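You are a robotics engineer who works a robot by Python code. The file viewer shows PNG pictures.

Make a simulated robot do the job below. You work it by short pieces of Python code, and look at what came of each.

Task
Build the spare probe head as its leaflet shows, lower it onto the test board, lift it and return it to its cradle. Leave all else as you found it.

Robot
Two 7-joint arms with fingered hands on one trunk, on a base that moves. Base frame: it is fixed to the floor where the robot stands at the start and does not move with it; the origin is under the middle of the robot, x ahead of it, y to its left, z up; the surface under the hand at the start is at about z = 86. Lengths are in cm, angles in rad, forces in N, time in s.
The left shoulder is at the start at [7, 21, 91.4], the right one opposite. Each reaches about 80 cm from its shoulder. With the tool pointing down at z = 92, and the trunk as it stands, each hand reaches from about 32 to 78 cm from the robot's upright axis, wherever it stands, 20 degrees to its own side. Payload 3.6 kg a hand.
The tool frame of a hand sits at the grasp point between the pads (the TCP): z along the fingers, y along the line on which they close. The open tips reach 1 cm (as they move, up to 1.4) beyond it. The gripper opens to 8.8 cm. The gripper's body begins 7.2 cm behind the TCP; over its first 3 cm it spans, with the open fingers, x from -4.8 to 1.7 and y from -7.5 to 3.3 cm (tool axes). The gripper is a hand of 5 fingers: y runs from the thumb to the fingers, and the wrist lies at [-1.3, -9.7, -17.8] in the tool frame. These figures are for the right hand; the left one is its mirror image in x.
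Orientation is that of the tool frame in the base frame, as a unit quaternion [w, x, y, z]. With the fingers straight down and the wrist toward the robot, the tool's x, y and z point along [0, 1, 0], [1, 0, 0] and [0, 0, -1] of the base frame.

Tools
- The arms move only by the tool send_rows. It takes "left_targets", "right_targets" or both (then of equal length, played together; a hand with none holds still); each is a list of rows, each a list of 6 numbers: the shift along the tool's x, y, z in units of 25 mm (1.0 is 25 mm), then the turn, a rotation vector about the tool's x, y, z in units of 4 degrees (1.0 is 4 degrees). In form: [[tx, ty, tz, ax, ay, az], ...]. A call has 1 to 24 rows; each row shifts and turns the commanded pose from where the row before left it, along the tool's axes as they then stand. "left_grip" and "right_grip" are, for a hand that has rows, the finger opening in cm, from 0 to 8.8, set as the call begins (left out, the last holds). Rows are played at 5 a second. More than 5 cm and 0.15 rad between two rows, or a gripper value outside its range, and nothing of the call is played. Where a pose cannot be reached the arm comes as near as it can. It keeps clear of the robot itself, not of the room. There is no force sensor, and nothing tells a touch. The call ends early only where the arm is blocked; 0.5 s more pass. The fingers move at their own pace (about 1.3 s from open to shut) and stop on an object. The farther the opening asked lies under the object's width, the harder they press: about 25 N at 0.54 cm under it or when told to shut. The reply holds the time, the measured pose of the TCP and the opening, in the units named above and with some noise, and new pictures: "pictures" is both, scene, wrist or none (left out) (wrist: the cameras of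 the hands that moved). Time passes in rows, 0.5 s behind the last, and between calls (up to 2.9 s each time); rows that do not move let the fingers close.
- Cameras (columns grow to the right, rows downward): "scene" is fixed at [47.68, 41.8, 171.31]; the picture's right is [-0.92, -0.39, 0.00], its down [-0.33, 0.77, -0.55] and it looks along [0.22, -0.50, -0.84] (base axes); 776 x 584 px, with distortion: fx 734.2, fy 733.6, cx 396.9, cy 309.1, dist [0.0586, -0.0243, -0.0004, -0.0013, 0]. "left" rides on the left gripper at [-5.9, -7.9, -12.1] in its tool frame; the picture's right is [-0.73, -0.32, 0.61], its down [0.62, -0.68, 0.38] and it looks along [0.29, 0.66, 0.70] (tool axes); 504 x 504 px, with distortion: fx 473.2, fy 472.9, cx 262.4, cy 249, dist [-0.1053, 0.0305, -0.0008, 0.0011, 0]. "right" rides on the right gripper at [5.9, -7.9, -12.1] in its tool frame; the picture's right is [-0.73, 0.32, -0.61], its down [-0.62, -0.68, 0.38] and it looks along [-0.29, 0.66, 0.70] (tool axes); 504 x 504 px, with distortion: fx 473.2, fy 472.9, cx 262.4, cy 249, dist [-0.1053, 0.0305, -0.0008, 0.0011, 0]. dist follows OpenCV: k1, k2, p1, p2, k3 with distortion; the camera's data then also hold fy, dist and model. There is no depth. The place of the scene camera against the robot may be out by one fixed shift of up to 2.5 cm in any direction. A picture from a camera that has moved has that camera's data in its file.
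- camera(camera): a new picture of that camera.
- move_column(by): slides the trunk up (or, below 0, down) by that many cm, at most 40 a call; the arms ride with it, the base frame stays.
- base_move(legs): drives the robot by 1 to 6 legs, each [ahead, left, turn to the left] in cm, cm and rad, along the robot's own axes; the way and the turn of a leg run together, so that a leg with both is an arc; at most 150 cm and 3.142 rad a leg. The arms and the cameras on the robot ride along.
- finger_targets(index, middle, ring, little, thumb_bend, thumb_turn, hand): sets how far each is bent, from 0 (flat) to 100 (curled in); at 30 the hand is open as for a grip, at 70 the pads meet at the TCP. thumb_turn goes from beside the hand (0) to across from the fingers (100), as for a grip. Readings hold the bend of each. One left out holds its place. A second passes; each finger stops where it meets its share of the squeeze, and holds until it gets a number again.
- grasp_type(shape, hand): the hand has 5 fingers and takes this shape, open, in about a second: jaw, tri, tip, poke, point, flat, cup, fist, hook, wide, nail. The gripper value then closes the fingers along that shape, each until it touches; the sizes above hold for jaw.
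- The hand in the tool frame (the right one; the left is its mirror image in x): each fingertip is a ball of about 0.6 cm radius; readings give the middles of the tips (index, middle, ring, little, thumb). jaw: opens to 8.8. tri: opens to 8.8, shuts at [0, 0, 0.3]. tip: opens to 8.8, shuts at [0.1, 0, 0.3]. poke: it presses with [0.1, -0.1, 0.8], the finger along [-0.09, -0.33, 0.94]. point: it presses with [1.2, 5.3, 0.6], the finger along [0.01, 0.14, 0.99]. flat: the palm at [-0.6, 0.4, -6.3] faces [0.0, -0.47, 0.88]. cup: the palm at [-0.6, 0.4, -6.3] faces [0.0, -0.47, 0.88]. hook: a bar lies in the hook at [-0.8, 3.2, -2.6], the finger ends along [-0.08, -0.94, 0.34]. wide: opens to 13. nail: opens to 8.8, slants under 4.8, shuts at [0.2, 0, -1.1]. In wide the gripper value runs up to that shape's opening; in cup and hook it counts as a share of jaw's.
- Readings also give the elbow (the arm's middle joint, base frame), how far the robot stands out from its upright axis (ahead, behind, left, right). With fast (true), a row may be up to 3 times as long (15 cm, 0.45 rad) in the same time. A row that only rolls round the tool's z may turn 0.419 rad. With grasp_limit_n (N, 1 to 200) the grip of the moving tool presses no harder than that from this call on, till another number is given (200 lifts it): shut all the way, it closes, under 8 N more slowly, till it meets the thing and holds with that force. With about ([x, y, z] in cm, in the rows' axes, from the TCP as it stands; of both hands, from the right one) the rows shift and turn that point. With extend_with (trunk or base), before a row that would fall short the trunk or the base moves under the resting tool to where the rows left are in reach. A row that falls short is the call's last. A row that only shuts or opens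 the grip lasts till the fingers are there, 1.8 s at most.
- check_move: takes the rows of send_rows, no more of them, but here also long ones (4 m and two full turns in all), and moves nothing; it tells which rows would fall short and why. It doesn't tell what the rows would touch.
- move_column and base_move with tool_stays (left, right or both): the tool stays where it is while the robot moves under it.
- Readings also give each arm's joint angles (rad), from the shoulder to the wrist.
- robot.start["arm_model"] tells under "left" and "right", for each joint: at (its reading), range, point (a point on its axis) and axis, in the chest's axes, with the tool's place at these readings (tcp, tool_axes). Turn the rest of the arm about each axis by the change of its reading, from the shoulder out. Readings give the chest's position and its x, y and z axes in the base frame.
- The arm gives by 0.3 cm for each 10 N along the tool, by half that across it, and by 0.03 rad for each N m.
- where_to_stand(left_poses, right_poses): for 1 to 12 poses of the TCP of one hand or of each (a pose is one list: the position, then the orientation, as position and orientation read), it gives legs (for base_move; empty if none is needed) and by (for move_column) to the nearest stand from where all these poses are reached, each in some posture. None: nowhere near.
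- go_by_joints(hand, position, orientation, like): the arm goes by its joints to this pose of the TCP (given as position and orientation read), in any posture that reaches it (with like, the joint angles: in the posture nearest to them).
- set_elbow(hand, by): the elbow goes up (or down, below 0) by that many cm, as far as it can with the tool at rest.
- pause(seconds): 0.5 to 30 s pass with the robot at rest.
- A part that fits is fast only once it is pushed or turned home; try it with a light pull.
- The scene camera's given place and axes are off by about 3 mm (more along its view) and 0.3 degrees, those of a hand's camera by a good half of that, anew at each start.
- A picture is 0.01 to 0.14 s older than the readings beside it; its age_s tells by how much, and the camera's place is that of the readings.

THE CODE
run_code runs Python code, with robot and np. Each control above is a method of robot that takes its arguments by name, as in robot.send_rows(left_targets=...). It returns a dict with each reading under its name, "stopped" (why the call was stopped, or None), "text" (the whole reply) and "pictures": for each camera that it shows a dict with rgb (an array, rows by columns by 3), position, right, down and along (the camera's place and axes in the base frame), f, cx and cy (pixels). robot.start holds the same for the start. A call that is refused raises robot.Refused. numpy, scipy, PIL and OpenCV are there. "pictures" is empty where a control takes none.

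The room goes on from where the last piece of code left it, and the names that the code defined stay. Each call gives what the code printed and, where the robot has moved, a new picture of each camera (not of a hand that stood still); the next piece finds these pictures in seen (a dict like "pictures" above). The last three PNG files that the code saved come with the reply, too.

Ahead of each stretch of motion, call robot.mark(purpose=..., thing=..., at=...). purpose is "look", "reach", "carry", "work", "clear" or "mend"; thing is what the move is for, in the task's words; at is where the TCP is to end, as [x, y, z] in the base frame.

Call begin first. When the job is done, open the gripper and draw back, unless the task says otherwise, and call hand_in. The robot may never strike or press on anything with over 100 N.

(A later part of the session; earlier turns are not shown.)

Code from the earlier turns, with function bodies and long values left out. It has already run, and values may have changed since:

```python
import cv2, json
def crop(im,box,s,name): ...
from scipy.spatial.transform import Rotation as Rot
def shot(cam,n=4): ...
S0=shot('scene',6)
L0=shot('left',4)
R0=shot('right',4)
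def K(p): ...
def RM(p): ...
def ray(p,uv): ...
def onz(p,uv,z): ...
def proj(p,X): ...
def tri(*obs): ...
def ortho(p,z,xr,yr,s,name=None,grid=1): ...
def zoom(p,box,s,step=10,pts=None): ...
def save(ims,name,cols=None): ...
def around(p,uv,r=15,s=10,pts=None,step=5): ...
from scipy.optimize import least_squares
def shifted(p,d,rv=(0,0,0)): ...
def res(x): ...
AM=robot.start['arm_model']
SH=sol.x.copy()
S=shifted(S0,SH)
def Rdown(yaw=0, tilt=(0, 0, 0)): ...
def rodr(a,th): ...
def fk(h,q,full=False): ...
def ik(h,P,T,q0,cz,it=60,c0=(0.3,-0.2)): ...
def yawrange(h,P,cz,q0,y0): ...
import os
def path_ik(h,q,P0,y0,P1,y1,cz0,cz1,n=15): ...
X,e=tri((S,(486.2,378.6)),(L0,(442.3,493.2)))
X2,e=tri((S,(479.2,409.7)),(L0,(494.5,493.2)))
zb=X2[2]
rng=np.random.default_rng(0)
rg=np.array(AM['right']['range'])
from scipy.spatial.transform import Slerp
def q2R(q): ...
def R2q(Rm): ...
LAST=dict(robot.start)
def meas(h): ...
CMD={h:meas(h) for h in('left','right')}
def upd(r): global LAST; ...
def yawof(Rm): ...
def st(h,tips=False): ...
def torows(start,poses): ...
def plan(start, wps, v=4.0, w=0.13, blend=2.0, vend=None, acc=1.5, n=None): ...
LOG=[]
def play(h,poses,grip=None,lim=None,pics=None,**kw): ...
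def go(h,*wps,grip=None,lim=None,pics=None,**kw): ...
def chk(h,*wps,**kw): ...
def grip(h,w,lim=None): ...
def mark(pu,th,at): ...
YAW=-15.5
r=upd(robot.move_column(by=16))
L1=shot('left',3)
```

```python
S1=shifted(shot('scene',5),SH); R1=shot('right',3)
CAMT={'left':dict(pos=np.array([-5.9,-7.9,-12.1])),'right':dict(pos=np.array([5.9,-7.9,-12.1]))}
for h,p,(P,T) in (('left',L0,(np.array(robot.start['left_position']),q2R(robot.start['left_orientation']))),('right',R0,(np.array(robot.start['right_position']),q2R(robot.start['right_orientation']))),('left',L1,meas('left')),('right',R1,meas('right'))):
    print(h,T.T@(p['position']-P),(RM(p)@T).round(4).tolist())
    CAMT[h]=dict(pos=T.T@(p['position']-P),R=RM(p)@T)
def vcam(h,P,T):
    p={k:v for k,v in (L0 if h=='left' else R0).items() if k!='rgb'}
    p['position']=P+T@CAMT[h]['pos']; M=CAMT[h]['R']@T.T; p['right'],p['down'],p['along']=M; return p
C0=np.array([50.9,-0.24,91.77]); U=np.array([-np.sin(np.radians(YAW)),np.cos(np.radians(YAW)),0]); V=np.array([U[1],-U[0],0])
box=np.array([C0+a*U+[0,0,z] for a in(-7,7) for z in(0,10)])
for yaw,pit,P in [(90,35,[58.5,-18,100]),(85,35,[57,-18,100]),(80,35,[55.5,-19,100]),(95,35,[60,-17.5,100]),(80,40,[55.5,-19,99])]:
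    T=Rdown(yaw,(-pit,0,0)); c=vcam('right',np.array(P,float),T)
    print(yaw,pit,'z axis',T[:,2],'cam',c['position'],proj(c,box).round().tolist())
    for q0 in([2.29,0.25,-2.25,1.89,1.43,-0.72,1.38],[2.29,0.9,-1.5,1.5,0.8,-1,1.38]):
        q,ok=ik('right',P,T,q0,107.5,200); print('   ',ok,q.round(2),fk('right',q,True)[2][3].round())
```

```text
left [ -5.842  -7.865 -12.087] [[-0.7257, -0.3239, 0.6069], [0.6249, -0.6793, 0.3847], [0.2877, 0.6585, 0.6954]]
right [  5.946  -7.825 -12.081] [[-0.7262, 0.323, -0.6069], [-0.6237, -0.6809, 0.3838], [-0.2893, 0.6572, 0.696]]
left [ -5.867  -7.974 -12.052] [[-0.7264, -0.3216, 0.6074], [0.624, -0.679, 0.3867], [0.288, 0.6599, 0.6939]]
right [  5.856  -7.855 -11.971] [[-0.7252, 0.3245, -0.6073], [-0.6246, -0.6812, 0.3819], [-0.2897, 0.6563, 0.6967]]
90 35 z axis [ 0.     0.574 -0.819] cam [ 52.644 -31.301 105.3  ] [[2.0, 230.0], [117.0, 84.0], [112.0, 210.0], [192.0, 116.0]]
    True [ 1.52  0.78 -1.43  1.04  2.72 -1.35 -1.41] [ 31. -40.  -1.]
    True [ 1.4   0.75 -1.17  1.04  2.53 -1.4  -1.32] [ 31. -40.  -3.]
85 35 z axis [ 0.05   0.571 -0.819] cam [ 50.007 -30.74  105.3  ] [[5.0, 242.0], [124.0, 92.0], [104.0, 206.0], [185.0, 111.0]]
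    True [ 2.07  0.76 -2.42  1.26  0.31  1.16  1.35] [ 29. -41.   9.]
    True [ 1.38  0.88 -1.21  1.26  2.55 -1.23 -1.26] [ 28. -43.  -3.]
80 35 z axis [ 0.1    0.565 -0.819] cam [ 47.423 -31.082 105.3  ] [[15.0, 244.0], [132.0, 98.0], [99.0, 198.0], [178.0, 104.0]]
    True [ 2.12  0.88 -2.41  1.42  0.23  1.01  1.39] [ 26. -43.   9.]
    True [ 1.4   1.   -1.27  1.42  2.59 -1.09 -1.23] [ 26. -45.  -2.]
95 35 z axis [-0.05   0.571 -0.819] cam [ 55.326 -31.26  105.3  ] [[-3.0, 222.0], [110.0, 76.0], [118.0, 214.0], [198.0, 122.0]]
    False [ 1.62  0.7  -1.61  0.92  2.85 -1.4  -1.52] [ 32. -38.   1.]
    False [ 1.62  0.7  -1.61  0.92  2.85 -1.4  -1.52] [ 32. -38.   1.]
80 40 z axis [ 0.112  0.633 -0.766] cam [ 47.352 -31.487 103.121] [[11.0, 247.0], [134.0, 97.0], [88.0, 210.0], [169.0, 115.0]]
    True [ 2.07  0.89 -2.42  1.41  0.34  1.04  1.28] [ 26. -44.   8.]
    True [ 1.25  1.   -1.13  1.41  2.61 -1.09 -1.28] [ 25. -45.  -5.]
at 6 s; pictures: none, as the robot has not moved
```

```python
for i in range(3):
    p=robot.camera(camera='left')['pictures']['left']; print(p['position'],p['along'],p['age_s'])
P=np.array([54.5,-20,100.5]); T=Rdown(84,(-35,0,0))
q,ok=ik('right',P,T,[2.07,0.76,-2.42,1.26,0.31,1.16,1.35],107.5,200); print(ok,q.round(2),proj(vcam('right',P,T),box).round().tolist())
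# joint-line preview
q0=np.array(LAST['right_joint angles'])
for s in np.linspace(0,1,9):
    a,b,pts,_=fk('right',q0*(1-s)+q*s,True); print((a+[0.3,-0.2,107.5]).round(),(pts[3]+[0.3,-0.2,107.5]).round())
# way on from there to tool-down over the red plate
qq=q.copy()
for pp,tt in plan((P,T),[([69,-7,95],Rdown(YAW))]):
    qq,ok=ik('right',pp,tt,qq,107.5); 
print(ok,qq.round(2))
q2,ok=ik('right',P,T,[1.38,0.88,-1.21,1.26,2.55,-1.23,-1.26],107.5,200); qq=q2.copy()
for pp,tt in plan((P,T),[([69,-7,95],Rdown(YAW))]):
    qq,ok=ik('right',pp,tt,qq,107.5); 
print(q2.round(2),ok,qq.round(2))
for s in np.linspace(0,1,9):
    a,b,pts,_=fk('right',q0*(1-s)+q2*s,True); print((a+[0.3,-0.2,107.5]).round(),(pts[3]+[0.3,-0.2,107.5]).round())
```

```text
[ 38.68  20.48 130.25] [ 0.71   0.102 -0.696] 0.029
[ 38.68  20.48 130.25] [ 0.71   0.102 -0.696] 0.029
[ 38.68  20.48 130.25] [ 0.71   0.102 -0.696] 0.029
True [ 2.15  0.86 -2.47  1.38  0.26  1.13  1.36] [[46.0, 259.0], [157.0, 126.0], [124.0, 218.0], [201.0, 130.0]]
[ 39. -36. 125.] [  5. -44. 128.]
[ 43. -48. 123.] [  3. -48. 122.]
[ 47. -57. 119.] [  3. -50. 116.]
[ 53. -60. 114.] [  6. -52. 111.]
[ 59. -55. 111.] [ 10. -52. 108.]
[ 64. -45. 109.] [ 16. -51. 107.]
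[ 65. -32. 108.] [ 21. -49. 109.]
[ 61. -22. 105.] [ 24. -46. 112.]
[ 54. -20. 101.] [ 26. -43. 117.]
False [ 1.68 -0.1  -2.56  0.04 -0.4   1.13  2.99]
[ 1.36  0.99 -1.19  1.38  2.57 -1.2  -1.24] True [ 1.85  0.19 -1.94  1.05  1.37 -1.17  1.22]
[ 39. -36. 125.] [  5. -44. 128.]
[ 38. -41. 122.] [  4. -47. 124.]
[ 39. -44. 118.] [  4. -50. 119.]
[ 41. -45. 113.] [  6. -51. 114.]
[ 44. -43. 109.] [  8. -52. 110.]
[ 47. -39. 105.] [ 12. -51. 107.]
[ 50. -34. 103.] [ 17. -50. 105.]
[ 53. -27. 101.] [ 21. -48. 104.]
[ 54. -20. 100.] [ 26. -45. 105.]
at 6 s; pictures: none, as the robot has not moved
```

```python
a=robot.camera(camera='left')['pictures']['left']['rgb'].astype(int); b=robot.camera(camera='left')['pictures']['left']['rgb'].astype(int); print('noise',np.abs(a-b).mean())
mark('look','cradle, side view of the fits',P)
r=upd(robot.go_by_joints(hand='right',position=P.tolist(),orientation=R2q(T),like=[float(x) for x in q2])); CMD['right']=(P,T); st('right'); st('left')
R2=shot('right',3); save(zoom(R2,(0,50,300,330),4.5,20),'a.png')
```

```text
noise 9.178236803980852
right t 8.7 p [ 54.44 -19.98 100.51] yaw 83.9 err [-0.06  0.02  0.01] rot [0.1  0.19 0.05] w 8.79 q [1.318, 0.986, -1.105, 1.384, 2.525, -1.229, -1.201] cz 107.28
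left t 8.7 p [ 47.88  24.01 118.21] yaw -15.3 err [-0.12  0.01  0.21] rot [-0.14  0.18  0.23] w 8.76 q [2.695, 0.939, -2.089, 1.731, 1.965, -1.319, 0.459] cz 107.28
at 9 s; pictures: scene, right, a.png
```

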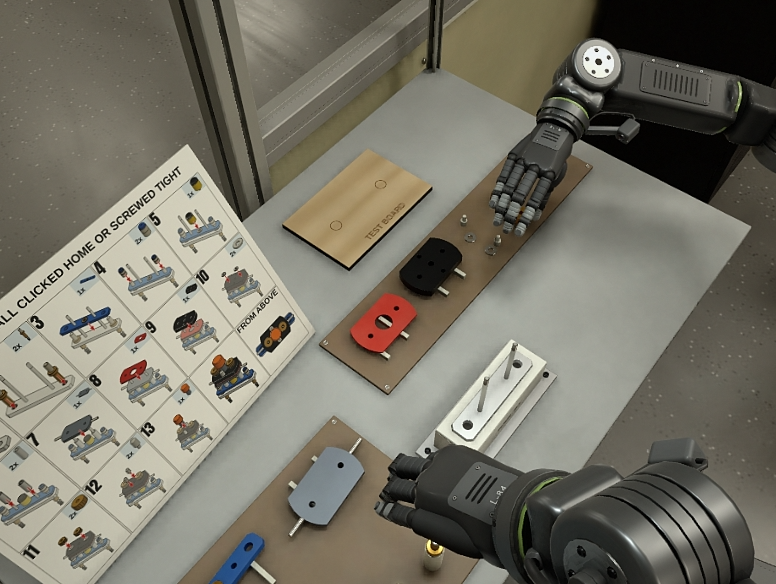

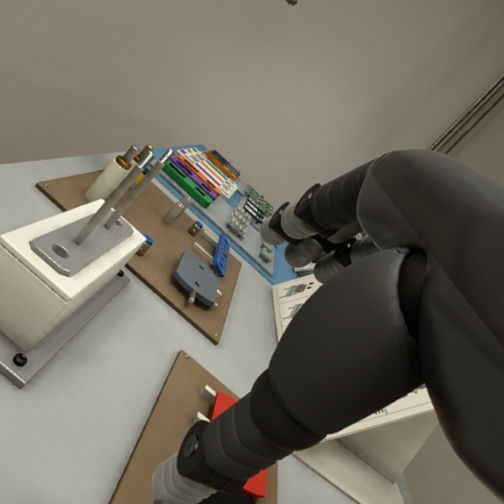

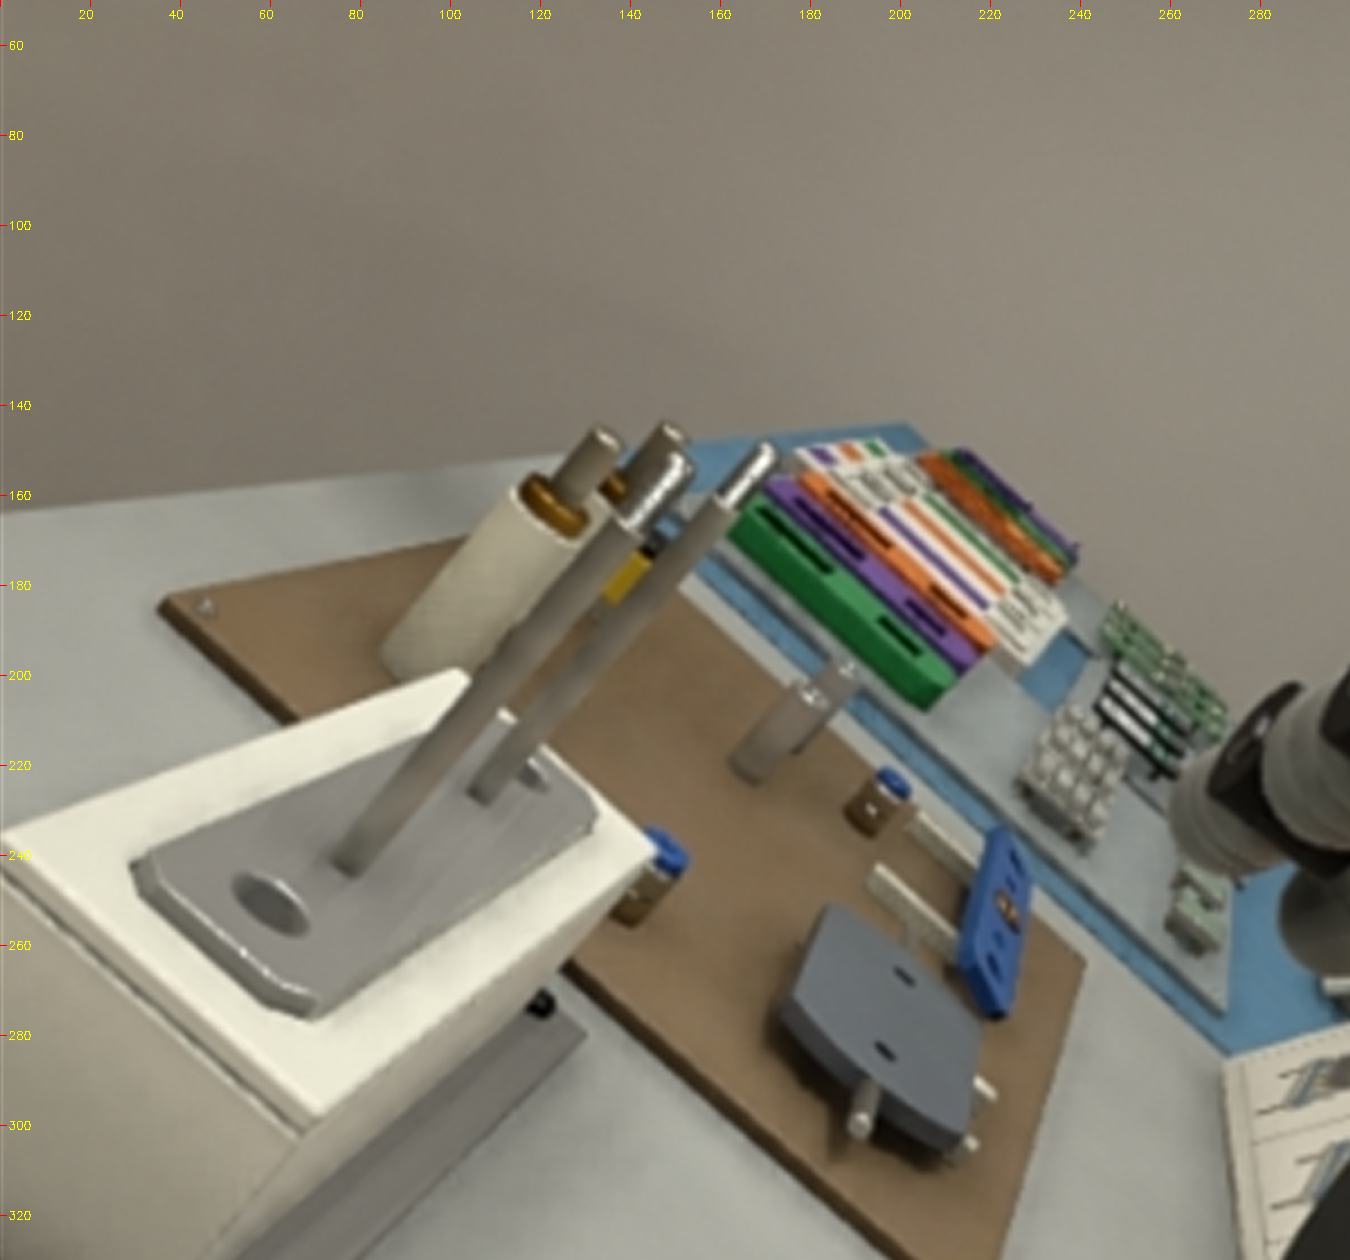

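```python
from scipy import ndimage as ndi
VIEWS={'S':('scene',dict(S1,position=S0['position'],rgb=S1['rgb'])),'S0':('scene',S0),'L0':('left',L0),'L1':('left',L1),'R0':('right',R0),'R1':('right',R1),'R2':('right',R2)}
CAL={'scene':np.r_[SH,0,0,0],'left':np.zeros(6),'right':np.zeros(6)}
def cal(cam,p,c=None,dv=None):
    c=CAL[cam] if c is None else c; q=dict(p); M=RM(p)
    if cam=='scene': q['position']=p['position']+c[:3]
    else: q['position']=p['position']+M.T@c[:3]
    M2=Rot.from_rotvec(c[3:6]).as_matrix()@M
    if dv is not None:
        q['position']=q['position']+dv[:3]; M2=Rot.from_rotvec(dv[3:]).as_matrix()@M2
    q['right'],q['down'],q['along']=M2; return q
DV={}
def VW(n): return cal(*VIEWS[n],dv=DV.get(n))
PTS={'sA':[74.23,-1.24,86.65],'sB':[64.04,1.59,86.63],'sC':[68.14,8.61,86.65],'sD':[50.76,-46.22,86.67],'sE':onz(S,(487.5,539),86.65),'sF':onz(S,(531.3,136),86.65),
 'gR':[64.6,13.85,88],'gL':[65.58,19.34,88],'rodL':[51.63,2.45,99.64],'rodR':[50.11,-2.97,99.64],'hL':[52.3,4.8,91.77],'hR':[49.49,-5.25,91.77],
 'pA':tri((S,(435.7,541)),(VW('L1'),(487.5,349)))[0],'pB':tri((VW('R2'),(149.3,145.5)),(VW('L1'),(419,394)))[0],'cA':tri((S,(393.7,494.3)),(VW('L1'),(476.7,278)))[0],'cB':tri((VW('L0'),(115,496)),(VW('L1'),(296.5,373.5)))[0],
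 'barC':tri((VW('L0'),(124.3,434.7)),(VW('L1'),(284,330)))[0]}
PTS={k:np.array(v,float) for k,v in PTS.items()}
for k,v in PTS.items(): print(k,v)
def tiles(items,name,r=9,s=11,cols=7):
    ims=[]
    for k,vn in items:
        p=VW(vn); uv=proj(p,PTS[k]); im=around(p,uv,r,s,pts=uv); cv2.putText(im,k+' '+vn,(60,im.shape[0]-5),0,0.5,(0,255,255),1); ims.append(im); print(k,vn,uv.round(1),end=' | ')
    save(ims,name,cols)
tiles([('sA','L1'),('sC','L1'),('sB','R2'),('sC','R2'),('sE','R2'),('sE','S'),('sD','R1'),('sF','R1'),('sF','S'),
 ('gR','S'),('gR','L1'),('gR','R2'),('gL','S'),('gL','L1'),('gL','R2'),('rodL','R2'),('rodR','R2'),('rodR','S'),('hR','R2'),('hR','S'),('hL','S'),
 ('pA','S'),('pA','L1'),('pA','R2'),('pB','L1'),('pB','R2'),('cA','S'),('cA','L1'),('cA','R2'),('cB','L0'),('cB','L1'),('cB','R2'),('barC','L0'),('barC','L1'),('barC','R2')],'a.png',r=10,s=10)
```

```text
sA [74.23 -1.24 86.65]
sB [64.04  1.59 86.63]
sC [68.14  8.61 86.65]
sD [ 50.76 -46.22  86.67]
sE [45.785 14.743 86.65 ]
sF [ 60.744 -49.09   86.65 ]
gR [64.6  13.85 88.  ]
gL [65.58 19.34 88.  ]
rodL [51.63  2.45 99.64]
rodR [50.11 -2.97 99.64]
hL [52.3   4.8  91.77]
hR [49.49 -5.25 91.77]
pA [50.587 19.474 94.455]
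pB [52.211 25.324 94.405]
cA [57.311 14.859 88.604]
cB [65.585 33.576 88.532]
barC [70.914 31.609 87.972]
sA L1 [451.4  97.4] | sC L1 [437.9 185. ] | sB R2 [186.8 356.1] | sC R2 [216.1 334.9] | sE R2 [ 43.7 183.7] | sE S [487.5 539. ] | sD R1 [152.3 387.3] | sF R1 [206.5 332.2] | sF S [531.3 136. ] | gR S [340.6 465. ] | gR L1 [426.8 233.4] | gR R2 [196.5 283.7] | gL S [312. 504.] | gL L1 [385.6 270.6] | gL R2 [201.  267.1] | rodL R2 [170.3 149.5] | rodR R2 [149.8 151.8] | rodR S [515.1 344. ] | hR R2 [ 59.3 249.9] | hR S [517.1 363.5] | hL S [467.3 424.6] | pA S [435.8 541.2] | pA L1 [487.5 348.6] | pA R2 [134.8 146.3] | pB L1 [419.2 394.1] | pB R2 [149.4 145.5] | cA S [393.8 494.7] | cA L1 [476.7 277.5] | cA R2 [147.6 237.5] | cB L0 [115.1 496.2] | cB L1 [296.4 373.3] | cB R2 [199.2 222.9] | barC L0 [124.3 434.7] | barC L1 [284.  329.9] | barC R2 [224.5 251.7] |
at 9 s; pictures: a.png
```

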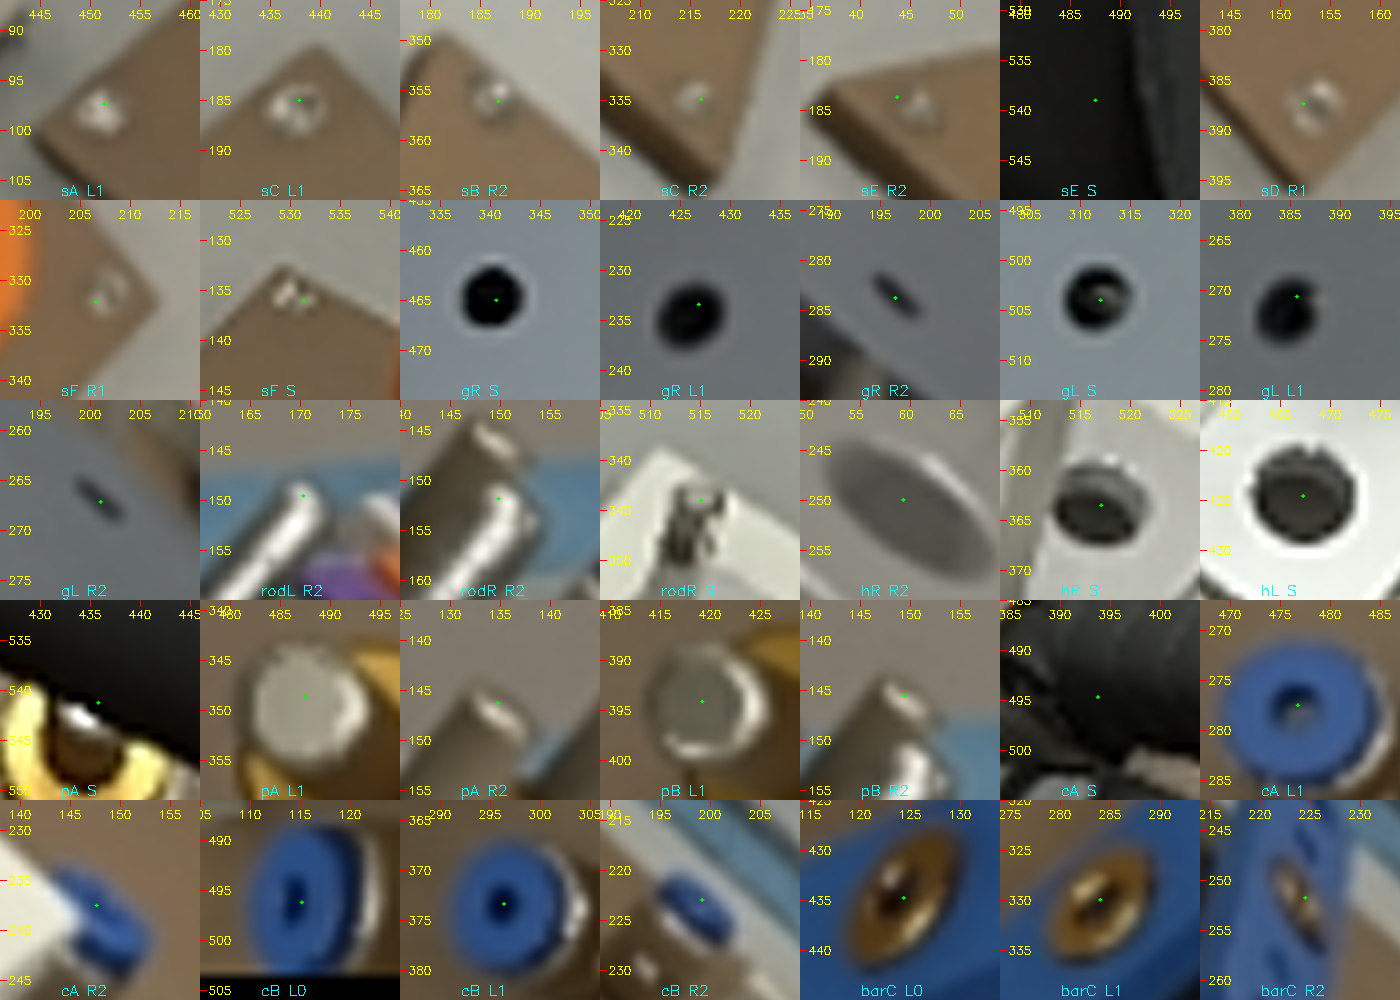

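```python
OBS={'sA':{'S':(325.1,342.1),'L0':(379.5,203.9),'L1':(450.8,98.1)},'sB':{'S':(386.7,386.6),'L0':(416.8,317.7),'R2':(186.3,355.7)},
'sC':{'S':(333.9,421.3),'L0':(319.7,329.3),'L1':(437.4,185.8),'R2':(215.4,335.0)},'sD':{'S':(587,165.6),'R0':(231.3,357.1),'R1':(153.3,387.4)},
'sE':{'S':(485.9,538.2),'R2':(45.8,184.6)},'sF':{'S':(530,135.3),'R1':(207.8,331.3)},
'gR':{'S':(340.2,464.7),'L1':(426,234.7),'R2':(196.6,283.6)},'gL':{'S':(311.6,503.8),'L1':(384.6,272.1),'R2':(200.8,266.8)},
'rodL':{'S':(486.2,378.6),'L0':(442.3,493.2),'R2':(170.6,149.6)},'rodR':{'S':(515,343.8),'R2':(150.6,152.3)},'hR':{'S':(517.1,363.3),'R2':(60.3,250.6)},
'pA':{'L1':(487.6,349.6),'R2':(135,146.8)},'pB':{'L1':(418.9,393.9),'R2':(149.6,145.8)},'cA':{'L1':(476.5,277.9),'S':(393.5,494.2)},
'cB':{'L0':(114.3,496),'L1':(296.2,373.4),'R2':(199.3,223.2)},'barC':{'L0':(123.9,434.5),'L1':(283.7,330.2),'R2':(224.2,252.3)},
'tL':{'S':(335.5,225.0),'R0':(160.4,8.7)},'tR':{'S':(380.3,184.0),'R0':(215.5,78.9)},'nA':{'S':(499,194),'R0':(182.5,185.2)},'nB':{'S':(520.6,212),'R0':(143.3,197.3)}}
PTS.update(tL=np.array([81.56,-19.64,87.]),tR=np.array([78.8,-29.7,87.]),nA=np.array([61.19,-33.83,88.28]),nB=np.array([57.13,-31.74,88.28]))
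SAMEZ=[['sA','sB','sC','sD','sE','sF'],['gR','gL'],['rodL','rodR'],['pA','pB'],['cA','cB'],['tL','tR'],['nA','nB']]
def BA(verbose=True):
    ks=[k for k in OBS if len(OBS[k])>=2]; vs=sorted({v for k in ks for v in OBS[k] if VIEWS[v][0]!='scene'})
    cams=['scene','left','right']; allv=vs+[v for v in VIEWS if VIEWS[v][0]=='scene']
    x0=np.r_[np.concatenate([CAL[c] for c in cams]),np.concatenate([DV.get(v,np.zeros(6)) for v in vs]),np.concatenate([PTS[k] for k in ks])]
    idx={v:[i for i,k in enumerate(ks) if v in OBS[k]] for v in allv}; uvs={v:np.array([OBS[ks[i]][v] for i in idx[v]]) for v in allv}
    def unp(x): return {c:x[6*i:6*i+6] for i,c in enumerate(cams)},{v:x[18+6*i:24+6*i] for i,v in enumerate(vs)},x[18+6*len(vs):].reshape(-1,3)
    def f(x):
        c,d,X=unp(x); o=[]
        for v in allv:
            if idx[v]: o.append(((proj(cal(*VIEWS[v],c=c[VIEWS[v][0]],dv=d.get(v)),X[idx[v]])-uvs[v])/0.3).ravel())
        o+=[c['scene'][:3]/2,c['scene'][3:]/0.005]
        for h in cams[1:]: o+=[c[h][:3]/0.17,c[h][3:]/0.003]
        for v in vs: o+=[d[v][:3]/0.03,d[v][3:]/0.001]
        for g in SAMEZ:
            z=np.array([X[ks.index(k),2] for k in g if k in ks]); o.append((z-z.mean())/0.02)
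        return np.concatenate(o)
    s=least_squares(f,x0,loss='soft_l1',x_scale='jac',max_nfev=30); c,d,X=unp(s.x); CAL.update(c); DV.update(d)
    for i,k in enumerate(ks): PTS[k]=X[i].copy()
    if verbose:
        for k in cams: print(k,CAL[k][:3],np.degrees(CAL[k][3:]))
        for k in ks: print(k,PTS[k].round(2),{v:round(float(np.linalg.norm(proj(VW(v),PTS[k])-OBS[k][v])),1) for v in OBS[k]})
BA()
def vview(p,X,half=(3,3),s=100,grid=0.5,pts=None,lines=None):
    # resample onto the upright plane through X that faces the camera; columns: sideways, rows: z
    X=np.array(X,float); d=X-p['position']; d[2]=0; d/=np.linalg.norm(d); e=np.array([d[1],-d[0],0])
    a=np.arange(-half[0],half[0],1/s); b=np.arange(half[1],-half[1],-1/s); B,A=np.meshgrid(b,a,indexing='ij')
    uv=proj(p,X+A.reshape(-1,1)*e+B.reshape(-1,1)*[0,0,1]).astype(np.float32)
    im=cv2.remap(p['rgb'],uv[:,0].reshape(A.shape),uv[:,1].reshape(A.shape),cv2.INTER_CUBIC)
    for z in np.arange(np.ceil((X[2]-half[1])/grid)*grid,X[2]+half[1],grid):
        r=int(round((X[2]+half[1]-z)*s)); cv2.line(im,(0,r),(12,r),(255,0,0),1); cv2.putText(im,f'{z:.1f}',(14,r+4),0,0.38,(255,255,0),1)
    for t in np.arange(np.ceil(-half[0]/grid)*grid,half[0],grid):
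        c=int(round((t+half[0])*s)); cv2.line(im,(c,0),(c,10),(255,0,0),1); cv2.putText(im,f'{t:g}',(c-8,22),0,0.38,(255,255,0),1)
    def tp(Q):
        Q=np.reshape(Q,(-1,3)); o=p['position']; k=((X-o)@d)/((Q-o)@d); W=o+(Q-o)*k[:,None]-X
        return np.c_[(W@e+half[0])*s,(half[1]-W[:,2])*s]
    for Q in (lines or []):
        for u,v in tp(Q): cv2.circle(im,(int(u*16),int(v*16)),12,(0,255,0),-1,cv2.LINE_AA,4)
    return im
def ring(c,r,ax=(0,0,1),n=28):
    ax=np.array(ax,float); ax/=np.linalg.norm(ax); e1=np.cross(ax,[0,1,0]); e1/=np.linalg.norm(e1); e2=np.cross(ax,e1); t=np.linspace(0,2*np.pi,n,endpoint=False)
    return np.array(c)+r*(np.cos(t)[:,None]*e1+np.sin(t)[:,None]*e2)
X=PTS['pA']*[1,1,0]+[0,0,91]
save([vview(VW('R2'),X,(2.5,5),80),vview(VW('L1'),PTS['pB']*[1,1,0]+[0,0,91],(2.5,6),70),vview(VW('R2'),C0+[0,0,3],(3,6),75)],'a.png')
```

```text
scene [-1.821 -0.722 -0.143] [-0.043 -0.044  0.107]
left [-0.083  0.078  0.064] [-0.133 -0.05   0.046]
right [ 0.031  0.029 -0.184] [-0.063 -0.076  0.087]
sA [74.33 -1.19 86.62] {'S': 0.1, 'L0': 0.1, 'L1': 0.2}
sB [64.1   1.65 86.62] {'S': 0.1, 'L0': 0.0, 'R2': 0.1}
sC [68.21  8.67 86.61] {'S': 0.2, 'L0': 0.1, 'L1': 0.2, 'R2': 0.1}
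sD [ 50.86 -46.4   86.62] {'S': 0.0, 'R0': 0.1, 'R1': 0.2}
sE [45.99 14.82 86.63] {'S': 0.1, 'R2': 0.3}
sF [ 61.08 -49.29  86.62] {'S': 0.2, 'R1': 0.2}
gR [64.69 13.97 88.01] {'S': 0.1, 'L1': 0.3, 'R2': 0.1}
gL [65.65 19.5  88.02] {'S': 0.3, 'L1': 0.2, 'R2': 0.1}
rodL [51.67  2.52 99.67] {'S': 0.1, 'L0': 0.0, 'R2': 0.1}
rodR [50.16 -2.94 99.67] {'S': 0.0, 'R2': 0.0}
hR [49.56 -5.26 91.75] {'S': 0.2, 'R2': 0.1}
pA [50.62 19.54 94.45] {'L1': 0.1, 'R2': 0.2}
pB [52.29 25.34 94.45] {'L1': 0.2, 'R2': 0.4}
cA [57.39 14.91 88.6 ] {'L1': 0.1, 'S': 0.1}
cB [65.65 33.56 88.6 ] {'L0': 0.1, 'L1': 0.1, 'R2': 0.1}
barC [71.01 31.63 87.97] {'L0': 0.1, 'L1': 0.1, 'R2': 0.1}
tL [ 81.69 -19.6   87.04] {'S': 0.2, 'R0': 0.1}
tR [ 78.95 -29.71  87.04] {'S': 0.0, 'R0': 0.0}
nA [ 61.3  -33.89  88.28] {'S': 0.2, 'R0': 0.1}
nB [ 57.21 -31.79  88.28] {'S': 0.1, 'R0': 0.0}
at 9 s; pictures: a.png
```

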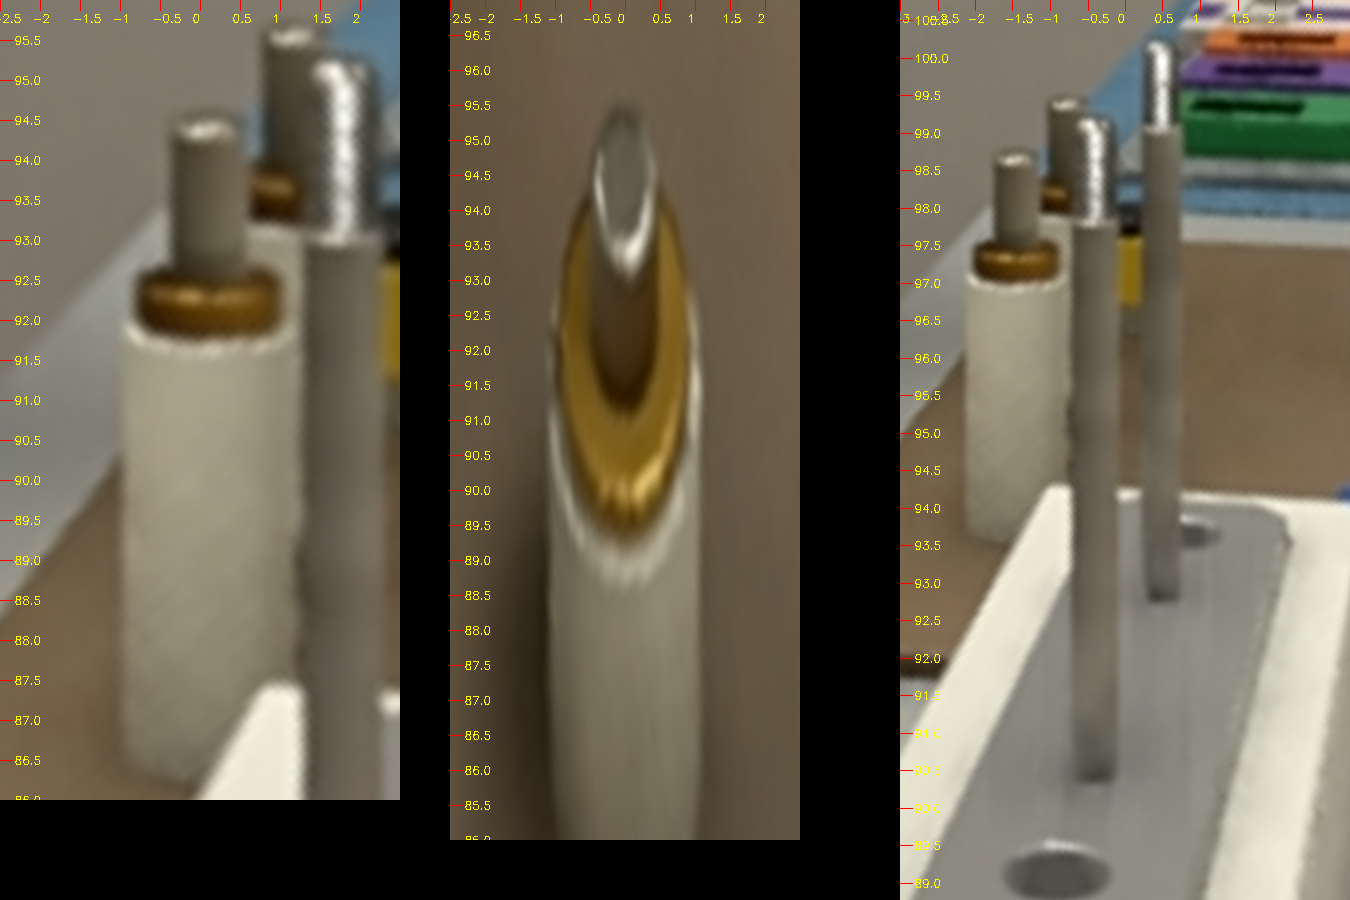

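```python
mark('reach','first probe',[50.6,19.5,93.7])
r=upd(robot.grasp_type(shape='tri',hand='left')); st('left',1)
T0=Rdown(YAW)
go('left',(PTS['pA']*[1,1,0]+[0,0,98.0],T0),grip=3.0); st('left',1)
def snap(h,name,n=3):
    p=shot(h,n); VIEWS[name]=(h,p); p['tcp']=meas(h) if h!='scene' else None; p['cmd']=CMD.get(h); p['last']=dict(LAST); return VW(name)
L2=snap('left','L2'); R3=snap('right','R3')
def tipsw(h):
    p,Rm=meas(h); return p+np.array(LAST[h+'_fingertips'])@Rm.T
save([zoom(L2,(150,150,504,504),2.6,20,pts=proj(L2,np.r_[ring(PTS['pA'],0.45),tipsw('left')])),zoom(R3,(80,0,280,220),4.2,20,pts=proj(R3,tipsw('left')))],'a.png')
```

```text
left t 9.6 p [ 47.88  24.01 118.21] yaw -15.3 err [-0.12  0.01  0.21] rot [-0.14  0.18  0.23] w 8.61 q [2.695, 0.939, -2.089, 1.731, 1.963, -1.319, 0.459] cz 107.28
  tips [[-0.7, 4.88, 0.28], [0.75, 5.01, 0.35], [2.14, -0.61, -4.42], [3.02, -0.78, -4.56], [-0.01, -5.0, 0.13]] bend [31.0, 30.0, 93.0, 92.0, 33.0, 97.0]
left t 11.8 p [50.52 19.55 98.29] yaw -15.3 err [-0.102  0.005  0.29 ] rot [-0.16  0.02  0.23] w 3.06 q [2.306, 0.993, -2.161, 2.077, 1.45, -0.962, 0.859] cz 107.45
  tips [[-0.8, 2.06, 0.28], [0.71, 2.09, 0.25], [2.08, -0.61, -4.58], [3.02, -0.72, -5.25], [0.01, -2.1, 0.25]] bend [56.0, 57.0, 95.0, 96.0, 56.0, 100.0]
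at 12 s; pictures: scene, left, a.png
```

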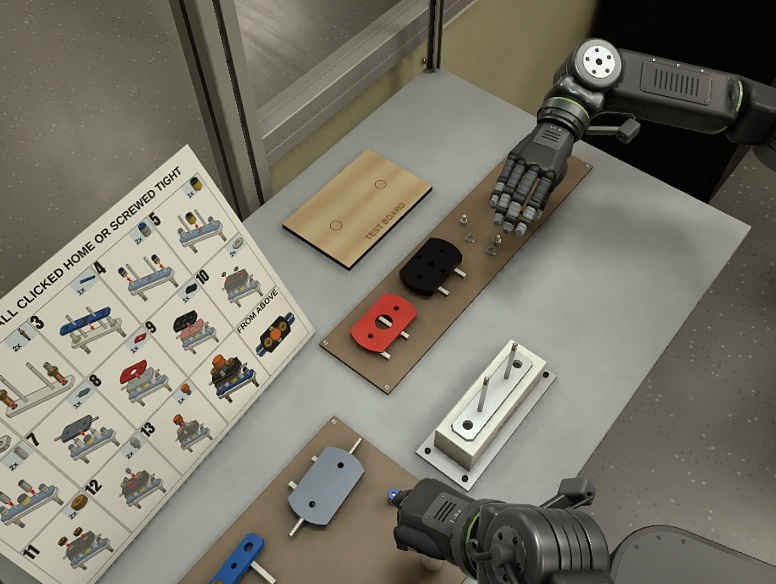

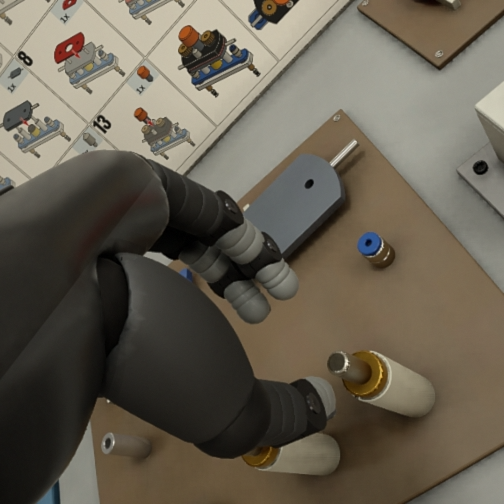

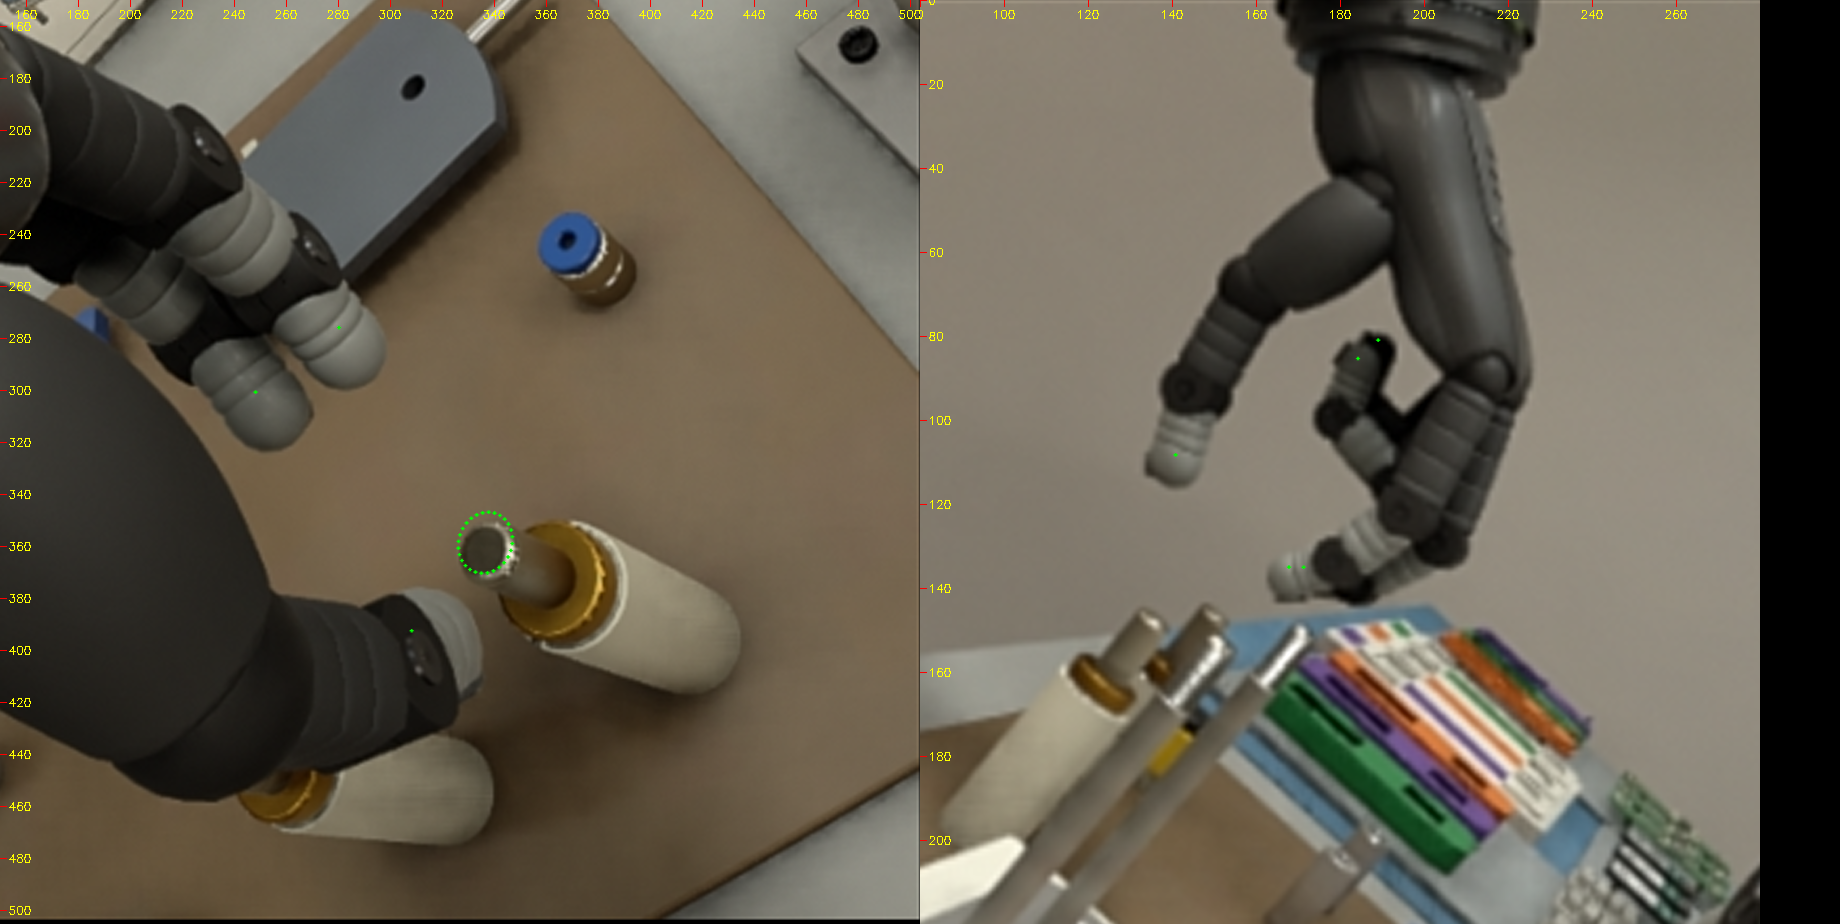

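```python
def circfit(p,c,r,pol=0,d=0.12,ang=(0,360),free_r=True,it=3,n=48,ax=None):
    # fit a level circle to image edges; pol +1: brighter outside, -1: darker outside, 0: any colour edge
    im=p['rgb'].astype(np.float32); c=np.array(c,float)
    t=np.radians(np.linspace(ang[0],ang[1],n,endpoint=False)); E=np.c_[np.cos(t),np.sin(t),0*t]
    for k in range(it):
        ds=np.linspace(-d*1.3,d*1.3,41); Q=c+E[:,None,:]*(r+ds)[None,:,None]
        uv=proj(p,Q.reshape(-1,3)).astype(np.float32).reshape(n,-1,2)
        I=cv2.remap(im,uv[...,0],uv[...,1],cv2.INTER_CUBIC); G=np.gradient(ndi.gaussian_filter1d(I,2,axis=1),axis=1)
        g=np.linalg.norm(G,axis=2) if pol==0 else pol*G.mean(2)
        g=g*np.exp(-(ds/d)**2*0.7); j=g[:,3:-3].argmax(1)+3; w=np.sqrt(np.maximum(g[np.arange(n),j],1e-3)); w=np.minimum(w,np.median(w))/np.median(w)
        A=np.c_[E[:,:2],np.ones(n)] if free_r else E[:,:2]
        x=least_squares(lambda x:(A@x-ds[j])*w,np.zeros(A.shape[1]),loss='cauchy',f_scale=d/6).x
        c[:2]+=x[:2]; r+=x[2] if free_r else 0; d*=0.8
    return c,r
def fit_tiles(items,name=None,cols=6,add=True,size=220):
    ims=[]
    for it in items:
        k,vn,r0=it[:3]; kw=it[3] if len(it)>3 else {}
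        p=VW(vn); c,r=circfit(p,PTS[k],r0,**kw); uv=proj(p,c); print(k,vn,'d',(c-PTS[k])[:2].round(2),'r %.2f'%r,uv.round(1))
        if add: OBS.setdefault(k,{})[vn]=tuple(uv)
        rr=int(np.abs(proj(p,ring(c,r))-uv).max()*1.4+3); im=around(p,uv,rr,size/2/rr,pts=proj(p,np.r_[ring(c,r,n=20),[c]]),step=0); cv2.putText(im,k+' '+vn,(5,14),0,0.5,(0,255,255),1); ims.append(im)
    if name: save(ims,name,min(cols,len(ims)))
    return ims
fit_tiles([('pA','L2',0.36,dict(pol=1)),('cA','L2',0.62),('gR','L2',0.33,dict(pol=1)),('sC','L2',0.33,dict(pol=-1)),('sB','L2',0.33,dict(pol=-1)),('sA','L2',0.33,dict(pol=-1))],'a.png')
for n in('L2','R3'):
    h,p=VIEWS[n]; P,T=p['tcp']; print(n,T.T@(p['position']-P),(RM(p)@T).round(4).tolist())
print(VIEWS['R3'][1]['position']-VIEWS['R2'][1]['position'])
```

```text
pA L2 d [-0.07  0.11] r 0.37 [335.6 361.8]
cA L2 d [-0.18  0.08] r 0.67 [367.8 242.4]
gR L2 d [-0.21  0.11] r 0.33 [308.7 183.2]
sC L2 d [-0.21  0.11] r 0.27 [336.3 117.1]
sB L2 d [-0.1   0.11] r 0.19 [437.6  52.6]
sA L2 d [-0.18  0.13] r 0.28 [364.5   1.8]
L2 [ -5.765  -7.926 -11.867] [[-0.7259, -0.3229, 0.6073], [0.6239, -0.6805, 0.3841], [0.2891, 0.6577, 0.6955]]
R3 [  5.748  -8.05  -12.057] [[-0.7256, 0.3216, -0.6083], [-0.6227, -0.6829, 0.3818], [-0.2926, 0.6559, 0.6959]]
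[-0.05  0.01  0.03]
at 12 s; pictures: a.png
```

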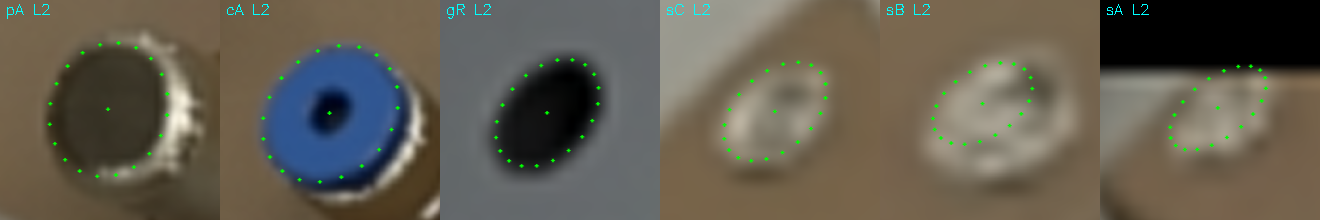

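```python
for k in('sA','sB'): OBS[k].pop('L2')
OBS['pA']['R2']=(135.4,147.0)
BA()
print({v:(DV[v][:3].round(2),np.degrees(DV[v][3:]).round(2)) for v in DV})
r=upd(robot.pause(seconds=0.5)); st('left'); st('right')
for h in('left','right'):
    p=robot.camera(camera=h)['pictures'][h]; P,T=meas(h); print(h,p['position'],T.T@(p['position']-P),(RM(p)@T).round(4).tolist())
print(VIEWS['L2'][1]['position'])
```

```text
scene [-1.825 -0.58   0.026] [-0.006 -0.039  0.121]
left [-0.156  0.103  0.074] [-0.106 -0.045  0.049]
right [ 0.021  0.046 -0.2  ] [-0.065 -0.056  0.066]
sA [74.39 -1.1  86.53] {'S': 0.1, 'L0': 0.1, 'L1': 0.1}
sB [64.13  1.73 86.53] {'S': 0.1, 'L0': 0.0, 'R2': 0.1}
sC [68.25  8.78 86.53] {'S': 0.2, 'L0': 0.1, 'L1': 0.2, 'R2': 0.1, 'L2': 0.1}
sD [ 50.86 -46.41  86.54] {'S': 0.1, 'R0': 0.1, 'R1': 0.2}
sE [45.96 14.94 86.55] {'S': 0.2, 'R2': 0.4}
sF [ 61.11 -49.3   86.53] {'S': 0.2, 'R1': 0.2}
gR [64.71 14.1  87.93] {'S': 0.3, 'L1': 0.2, 'R2': 0.2, 'L2': 0.1}
gL [65.68 19.63 87.93] {'S': 0.2, 'L1': 0.1, 'R2': 0.1}
rodL [51.67  2.61 99.64] {'S': 0.0, 'L0': 0.1, 'R2': 0.2}
rodR [50.16 -2.87 99.63] {'S': 0.0, 'R2': 0.0}
hR [49.55 -5.19 91.69] {'S': 0.2, 'R2': 0.1}
pA [50.66 19.7  94.42] {'L1': 0.8, 'R2': 0.2, 'L2': 0.2}
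pB [52.29 25.46 94.42] {'L1': 0.2, 'R2': 0.5}
cA [57.4  15.02 88.51] {'L1': 0.2, 'S': 0.2, 'L2': 0.2}
cB [65.68 33.72 88.52] {'L0': 0.2, 'L1': 0.1, 'R2': 0.0}
barC [71.05 31.79 87.9 ] {'L0': 0.1, 'L1': 0.1, 'R2': 0.1}
tL [ 81.77 -19.55  86.95] {'S': 0.2, 'R0': 0.1}
tR [ 79.02 -29.68  86.95] {'S': 0.1, 'R0': 0.0}
nA [ 61.32 -33.88  88.2 ] {'S': 0.2, 'R0': 0.1}
nB [ 57.23 -31.77  88.2 ] {'S': 0.1, 'R0': 0.1}
{'L0': (array([-0.01,  0.01, -0.01]), array([ 0.  , -0.02,  0.02])), 'L1': (array([-0.01,  0.02,  0.  ]), array([ 0.03, -0.01, -0.04])), 'R0': (array([-0.  , -0.01,  0.  ]), array([ 0.01, -0.02,  0.  ])), 'R1': (array([0.  , 0.01, 0.  ]), array([-0.02,  0.01, -0.01])), 'R2': (array([-0., -0., -0.]), array([0.01, 0.01, 0.01])), 'L2': (array([ 0.02, -0.03,  0.01]), array([-0.06,  0.04,  0.02]))}
left t 12.3 p [50.51 19.55 98.29] yaw -15.3 err [-0.112  0.005  0.29 ] rot [-0.14  0.18  0.23] w 3.06 q [2.306, 0.993, -2.161, 2.077, 1.45, -0.962, 0.859] cz 107.45
right t 12.3 p [ 54.4  -19.98 100.54] yaw 83.9 err [-0.1   0.02  0.04] rot [0.1  0.19 0.05] w 8.79 q [1.314, 0.988, -1.103, 1.389, 2.525, -1.225, -1.204] cz 107.45
left [ 41.35  16.12 110.18] [ -5.76   -7.962 -11.852] [[-0.7259, -0.3214, 0.6082], [0.624, -0.6795, 0.3859], [0.2892, 0.6596, 0.6938]]
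right [ 47.3  -32.83 105.79] [  5.748  -8.055 -12.049] [[-0.7257, 0.3215, -0.6082], [-0.6227, -0.683, 0.382], [-0.2926, 0.656, 0.6958]]
[ 41.36  16.11 110.17]
at 12 s; pictures: scene
```

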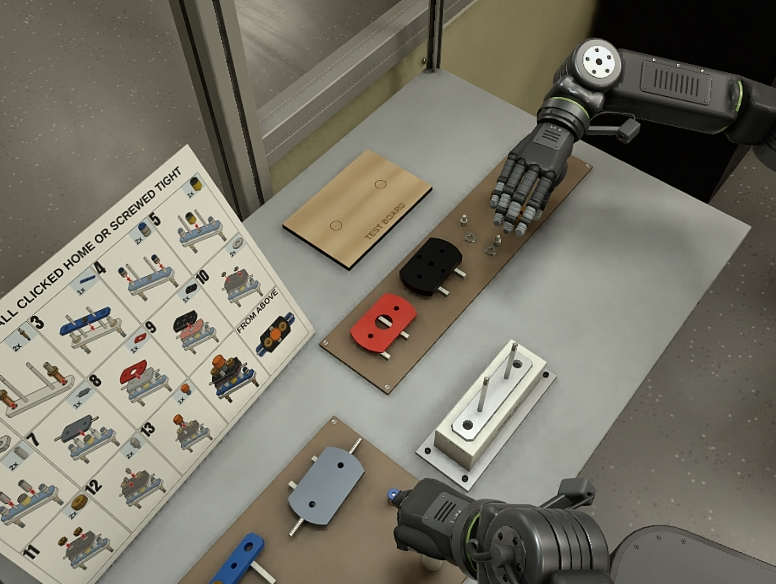

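```python
def orth(M): u,_,vt=np.linalg.svd(M); return u@vt
ML=orth(np.array([[-0.7259,-0.3229,0.6073],[0.6243,-0.6796,0.3852],[0.2884,0.6587,0.6950]]))
MOUNT={'left':(np.array([-5.88,-7.87,-12.08]),ML),'right':(np.array([5.88,-7.87,-12.08]),ML*[-1,1,1]*np.array([[-1],[1],[1]]))}
print(MOUNT['right'][1])
def ctcp(name):
    h,p=VIEWS[name]; q=cal(h,p,c=np.zeros(6),dv=DV.get(name)); T=orth(RM(q)).T@MOUNT[h][1]
    return q['position']-T@MOUNT[h][0],T
OFF={}
def sync(name,show=True):
    h,p=VIEWS[name]; P,T=ctcp(name); c,Rc=p['cmd']; OFF[h]=(P-c,T@Rc.T)
    if show: print(name,'tcp',P,'yaw %.1f'%yawof(T),'off',P-c,np.degrees(Rot.from_matrix(T@Rc.T).as_rotvec()).round(2),'reading-cam',p['tcp'][0]-P)
def W(h,P,T=None):
    # wanted true pose -> commanded pose
    return (np.array(P,float)-OFF[h][0], CMD[h][1] if T is None else OFF[h][1].T@T)
def now(h): return CMD[h][0]+OFF[h][0],OFF[h][1]@CMD[h][1]
sync('L2'); sync('R3')
G=PTS['pA']*[1,1,0]+[0,0,93.5]+T0@[0.04,0,0]
go('left',W('left',G,T0),v=2.0,grip=2.2)
grip('left',0,lim=15); st('left',1)
L3=snap('left','L3'); sync('L3'); R4=snap('right','R4')
save([zoom(L3,(200,240,420,460),3.6,20),vview(R4,G,(3,4),100)],'a.png')
```

```text
[[-0.726  0.323 -0.607]
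 [-0.624 -0.68   0.385]
 [-0.288  0.659  0.695]]
L2 tcp [50.519 19.657 98.091] yaw -15.2 off [-0.103  0.112  0.091] [-0.15  0.01  0.26] reading-cam [ 0.001 -0.107  0.199]
R3 tcp [ 54.573 -20.173 100.383] yaw 83.6 off [ 0.073 -0.173 -0.117] [-0.04  0.21 -0.21] reading-cam [-0.173  0.193  0.157]
left t 14.9 p [50.57 19.69 93.53] yaw -15.8 err [-0.203  0.061  0.121] rot [-0.31  0.03 -0.09] w 0.36 q [2.175, 1.023, -2.149, 2.11, 1.299, -0.918, 0.918] cz 107.28
  tips [[-0.82, 0.76, 0.49], [0.87, 0.19, 0.07], [2.17, -0.69, -4.99], [2.96, -0.68, -5.36], [0.06, -0.72, 0.25]] bend [67.0, 72.0, 97.0, 98.0, 67.0, 100.0]
L3 tcp [50.465 19.988 93.642] yaw -15.7 off [-0.308  0.359  0.232] [-0.24  0.02  0.04] reading-cam [ 0.105 -0.298 -0.112]
at 15 s; pictures: scene, left, a.png
```

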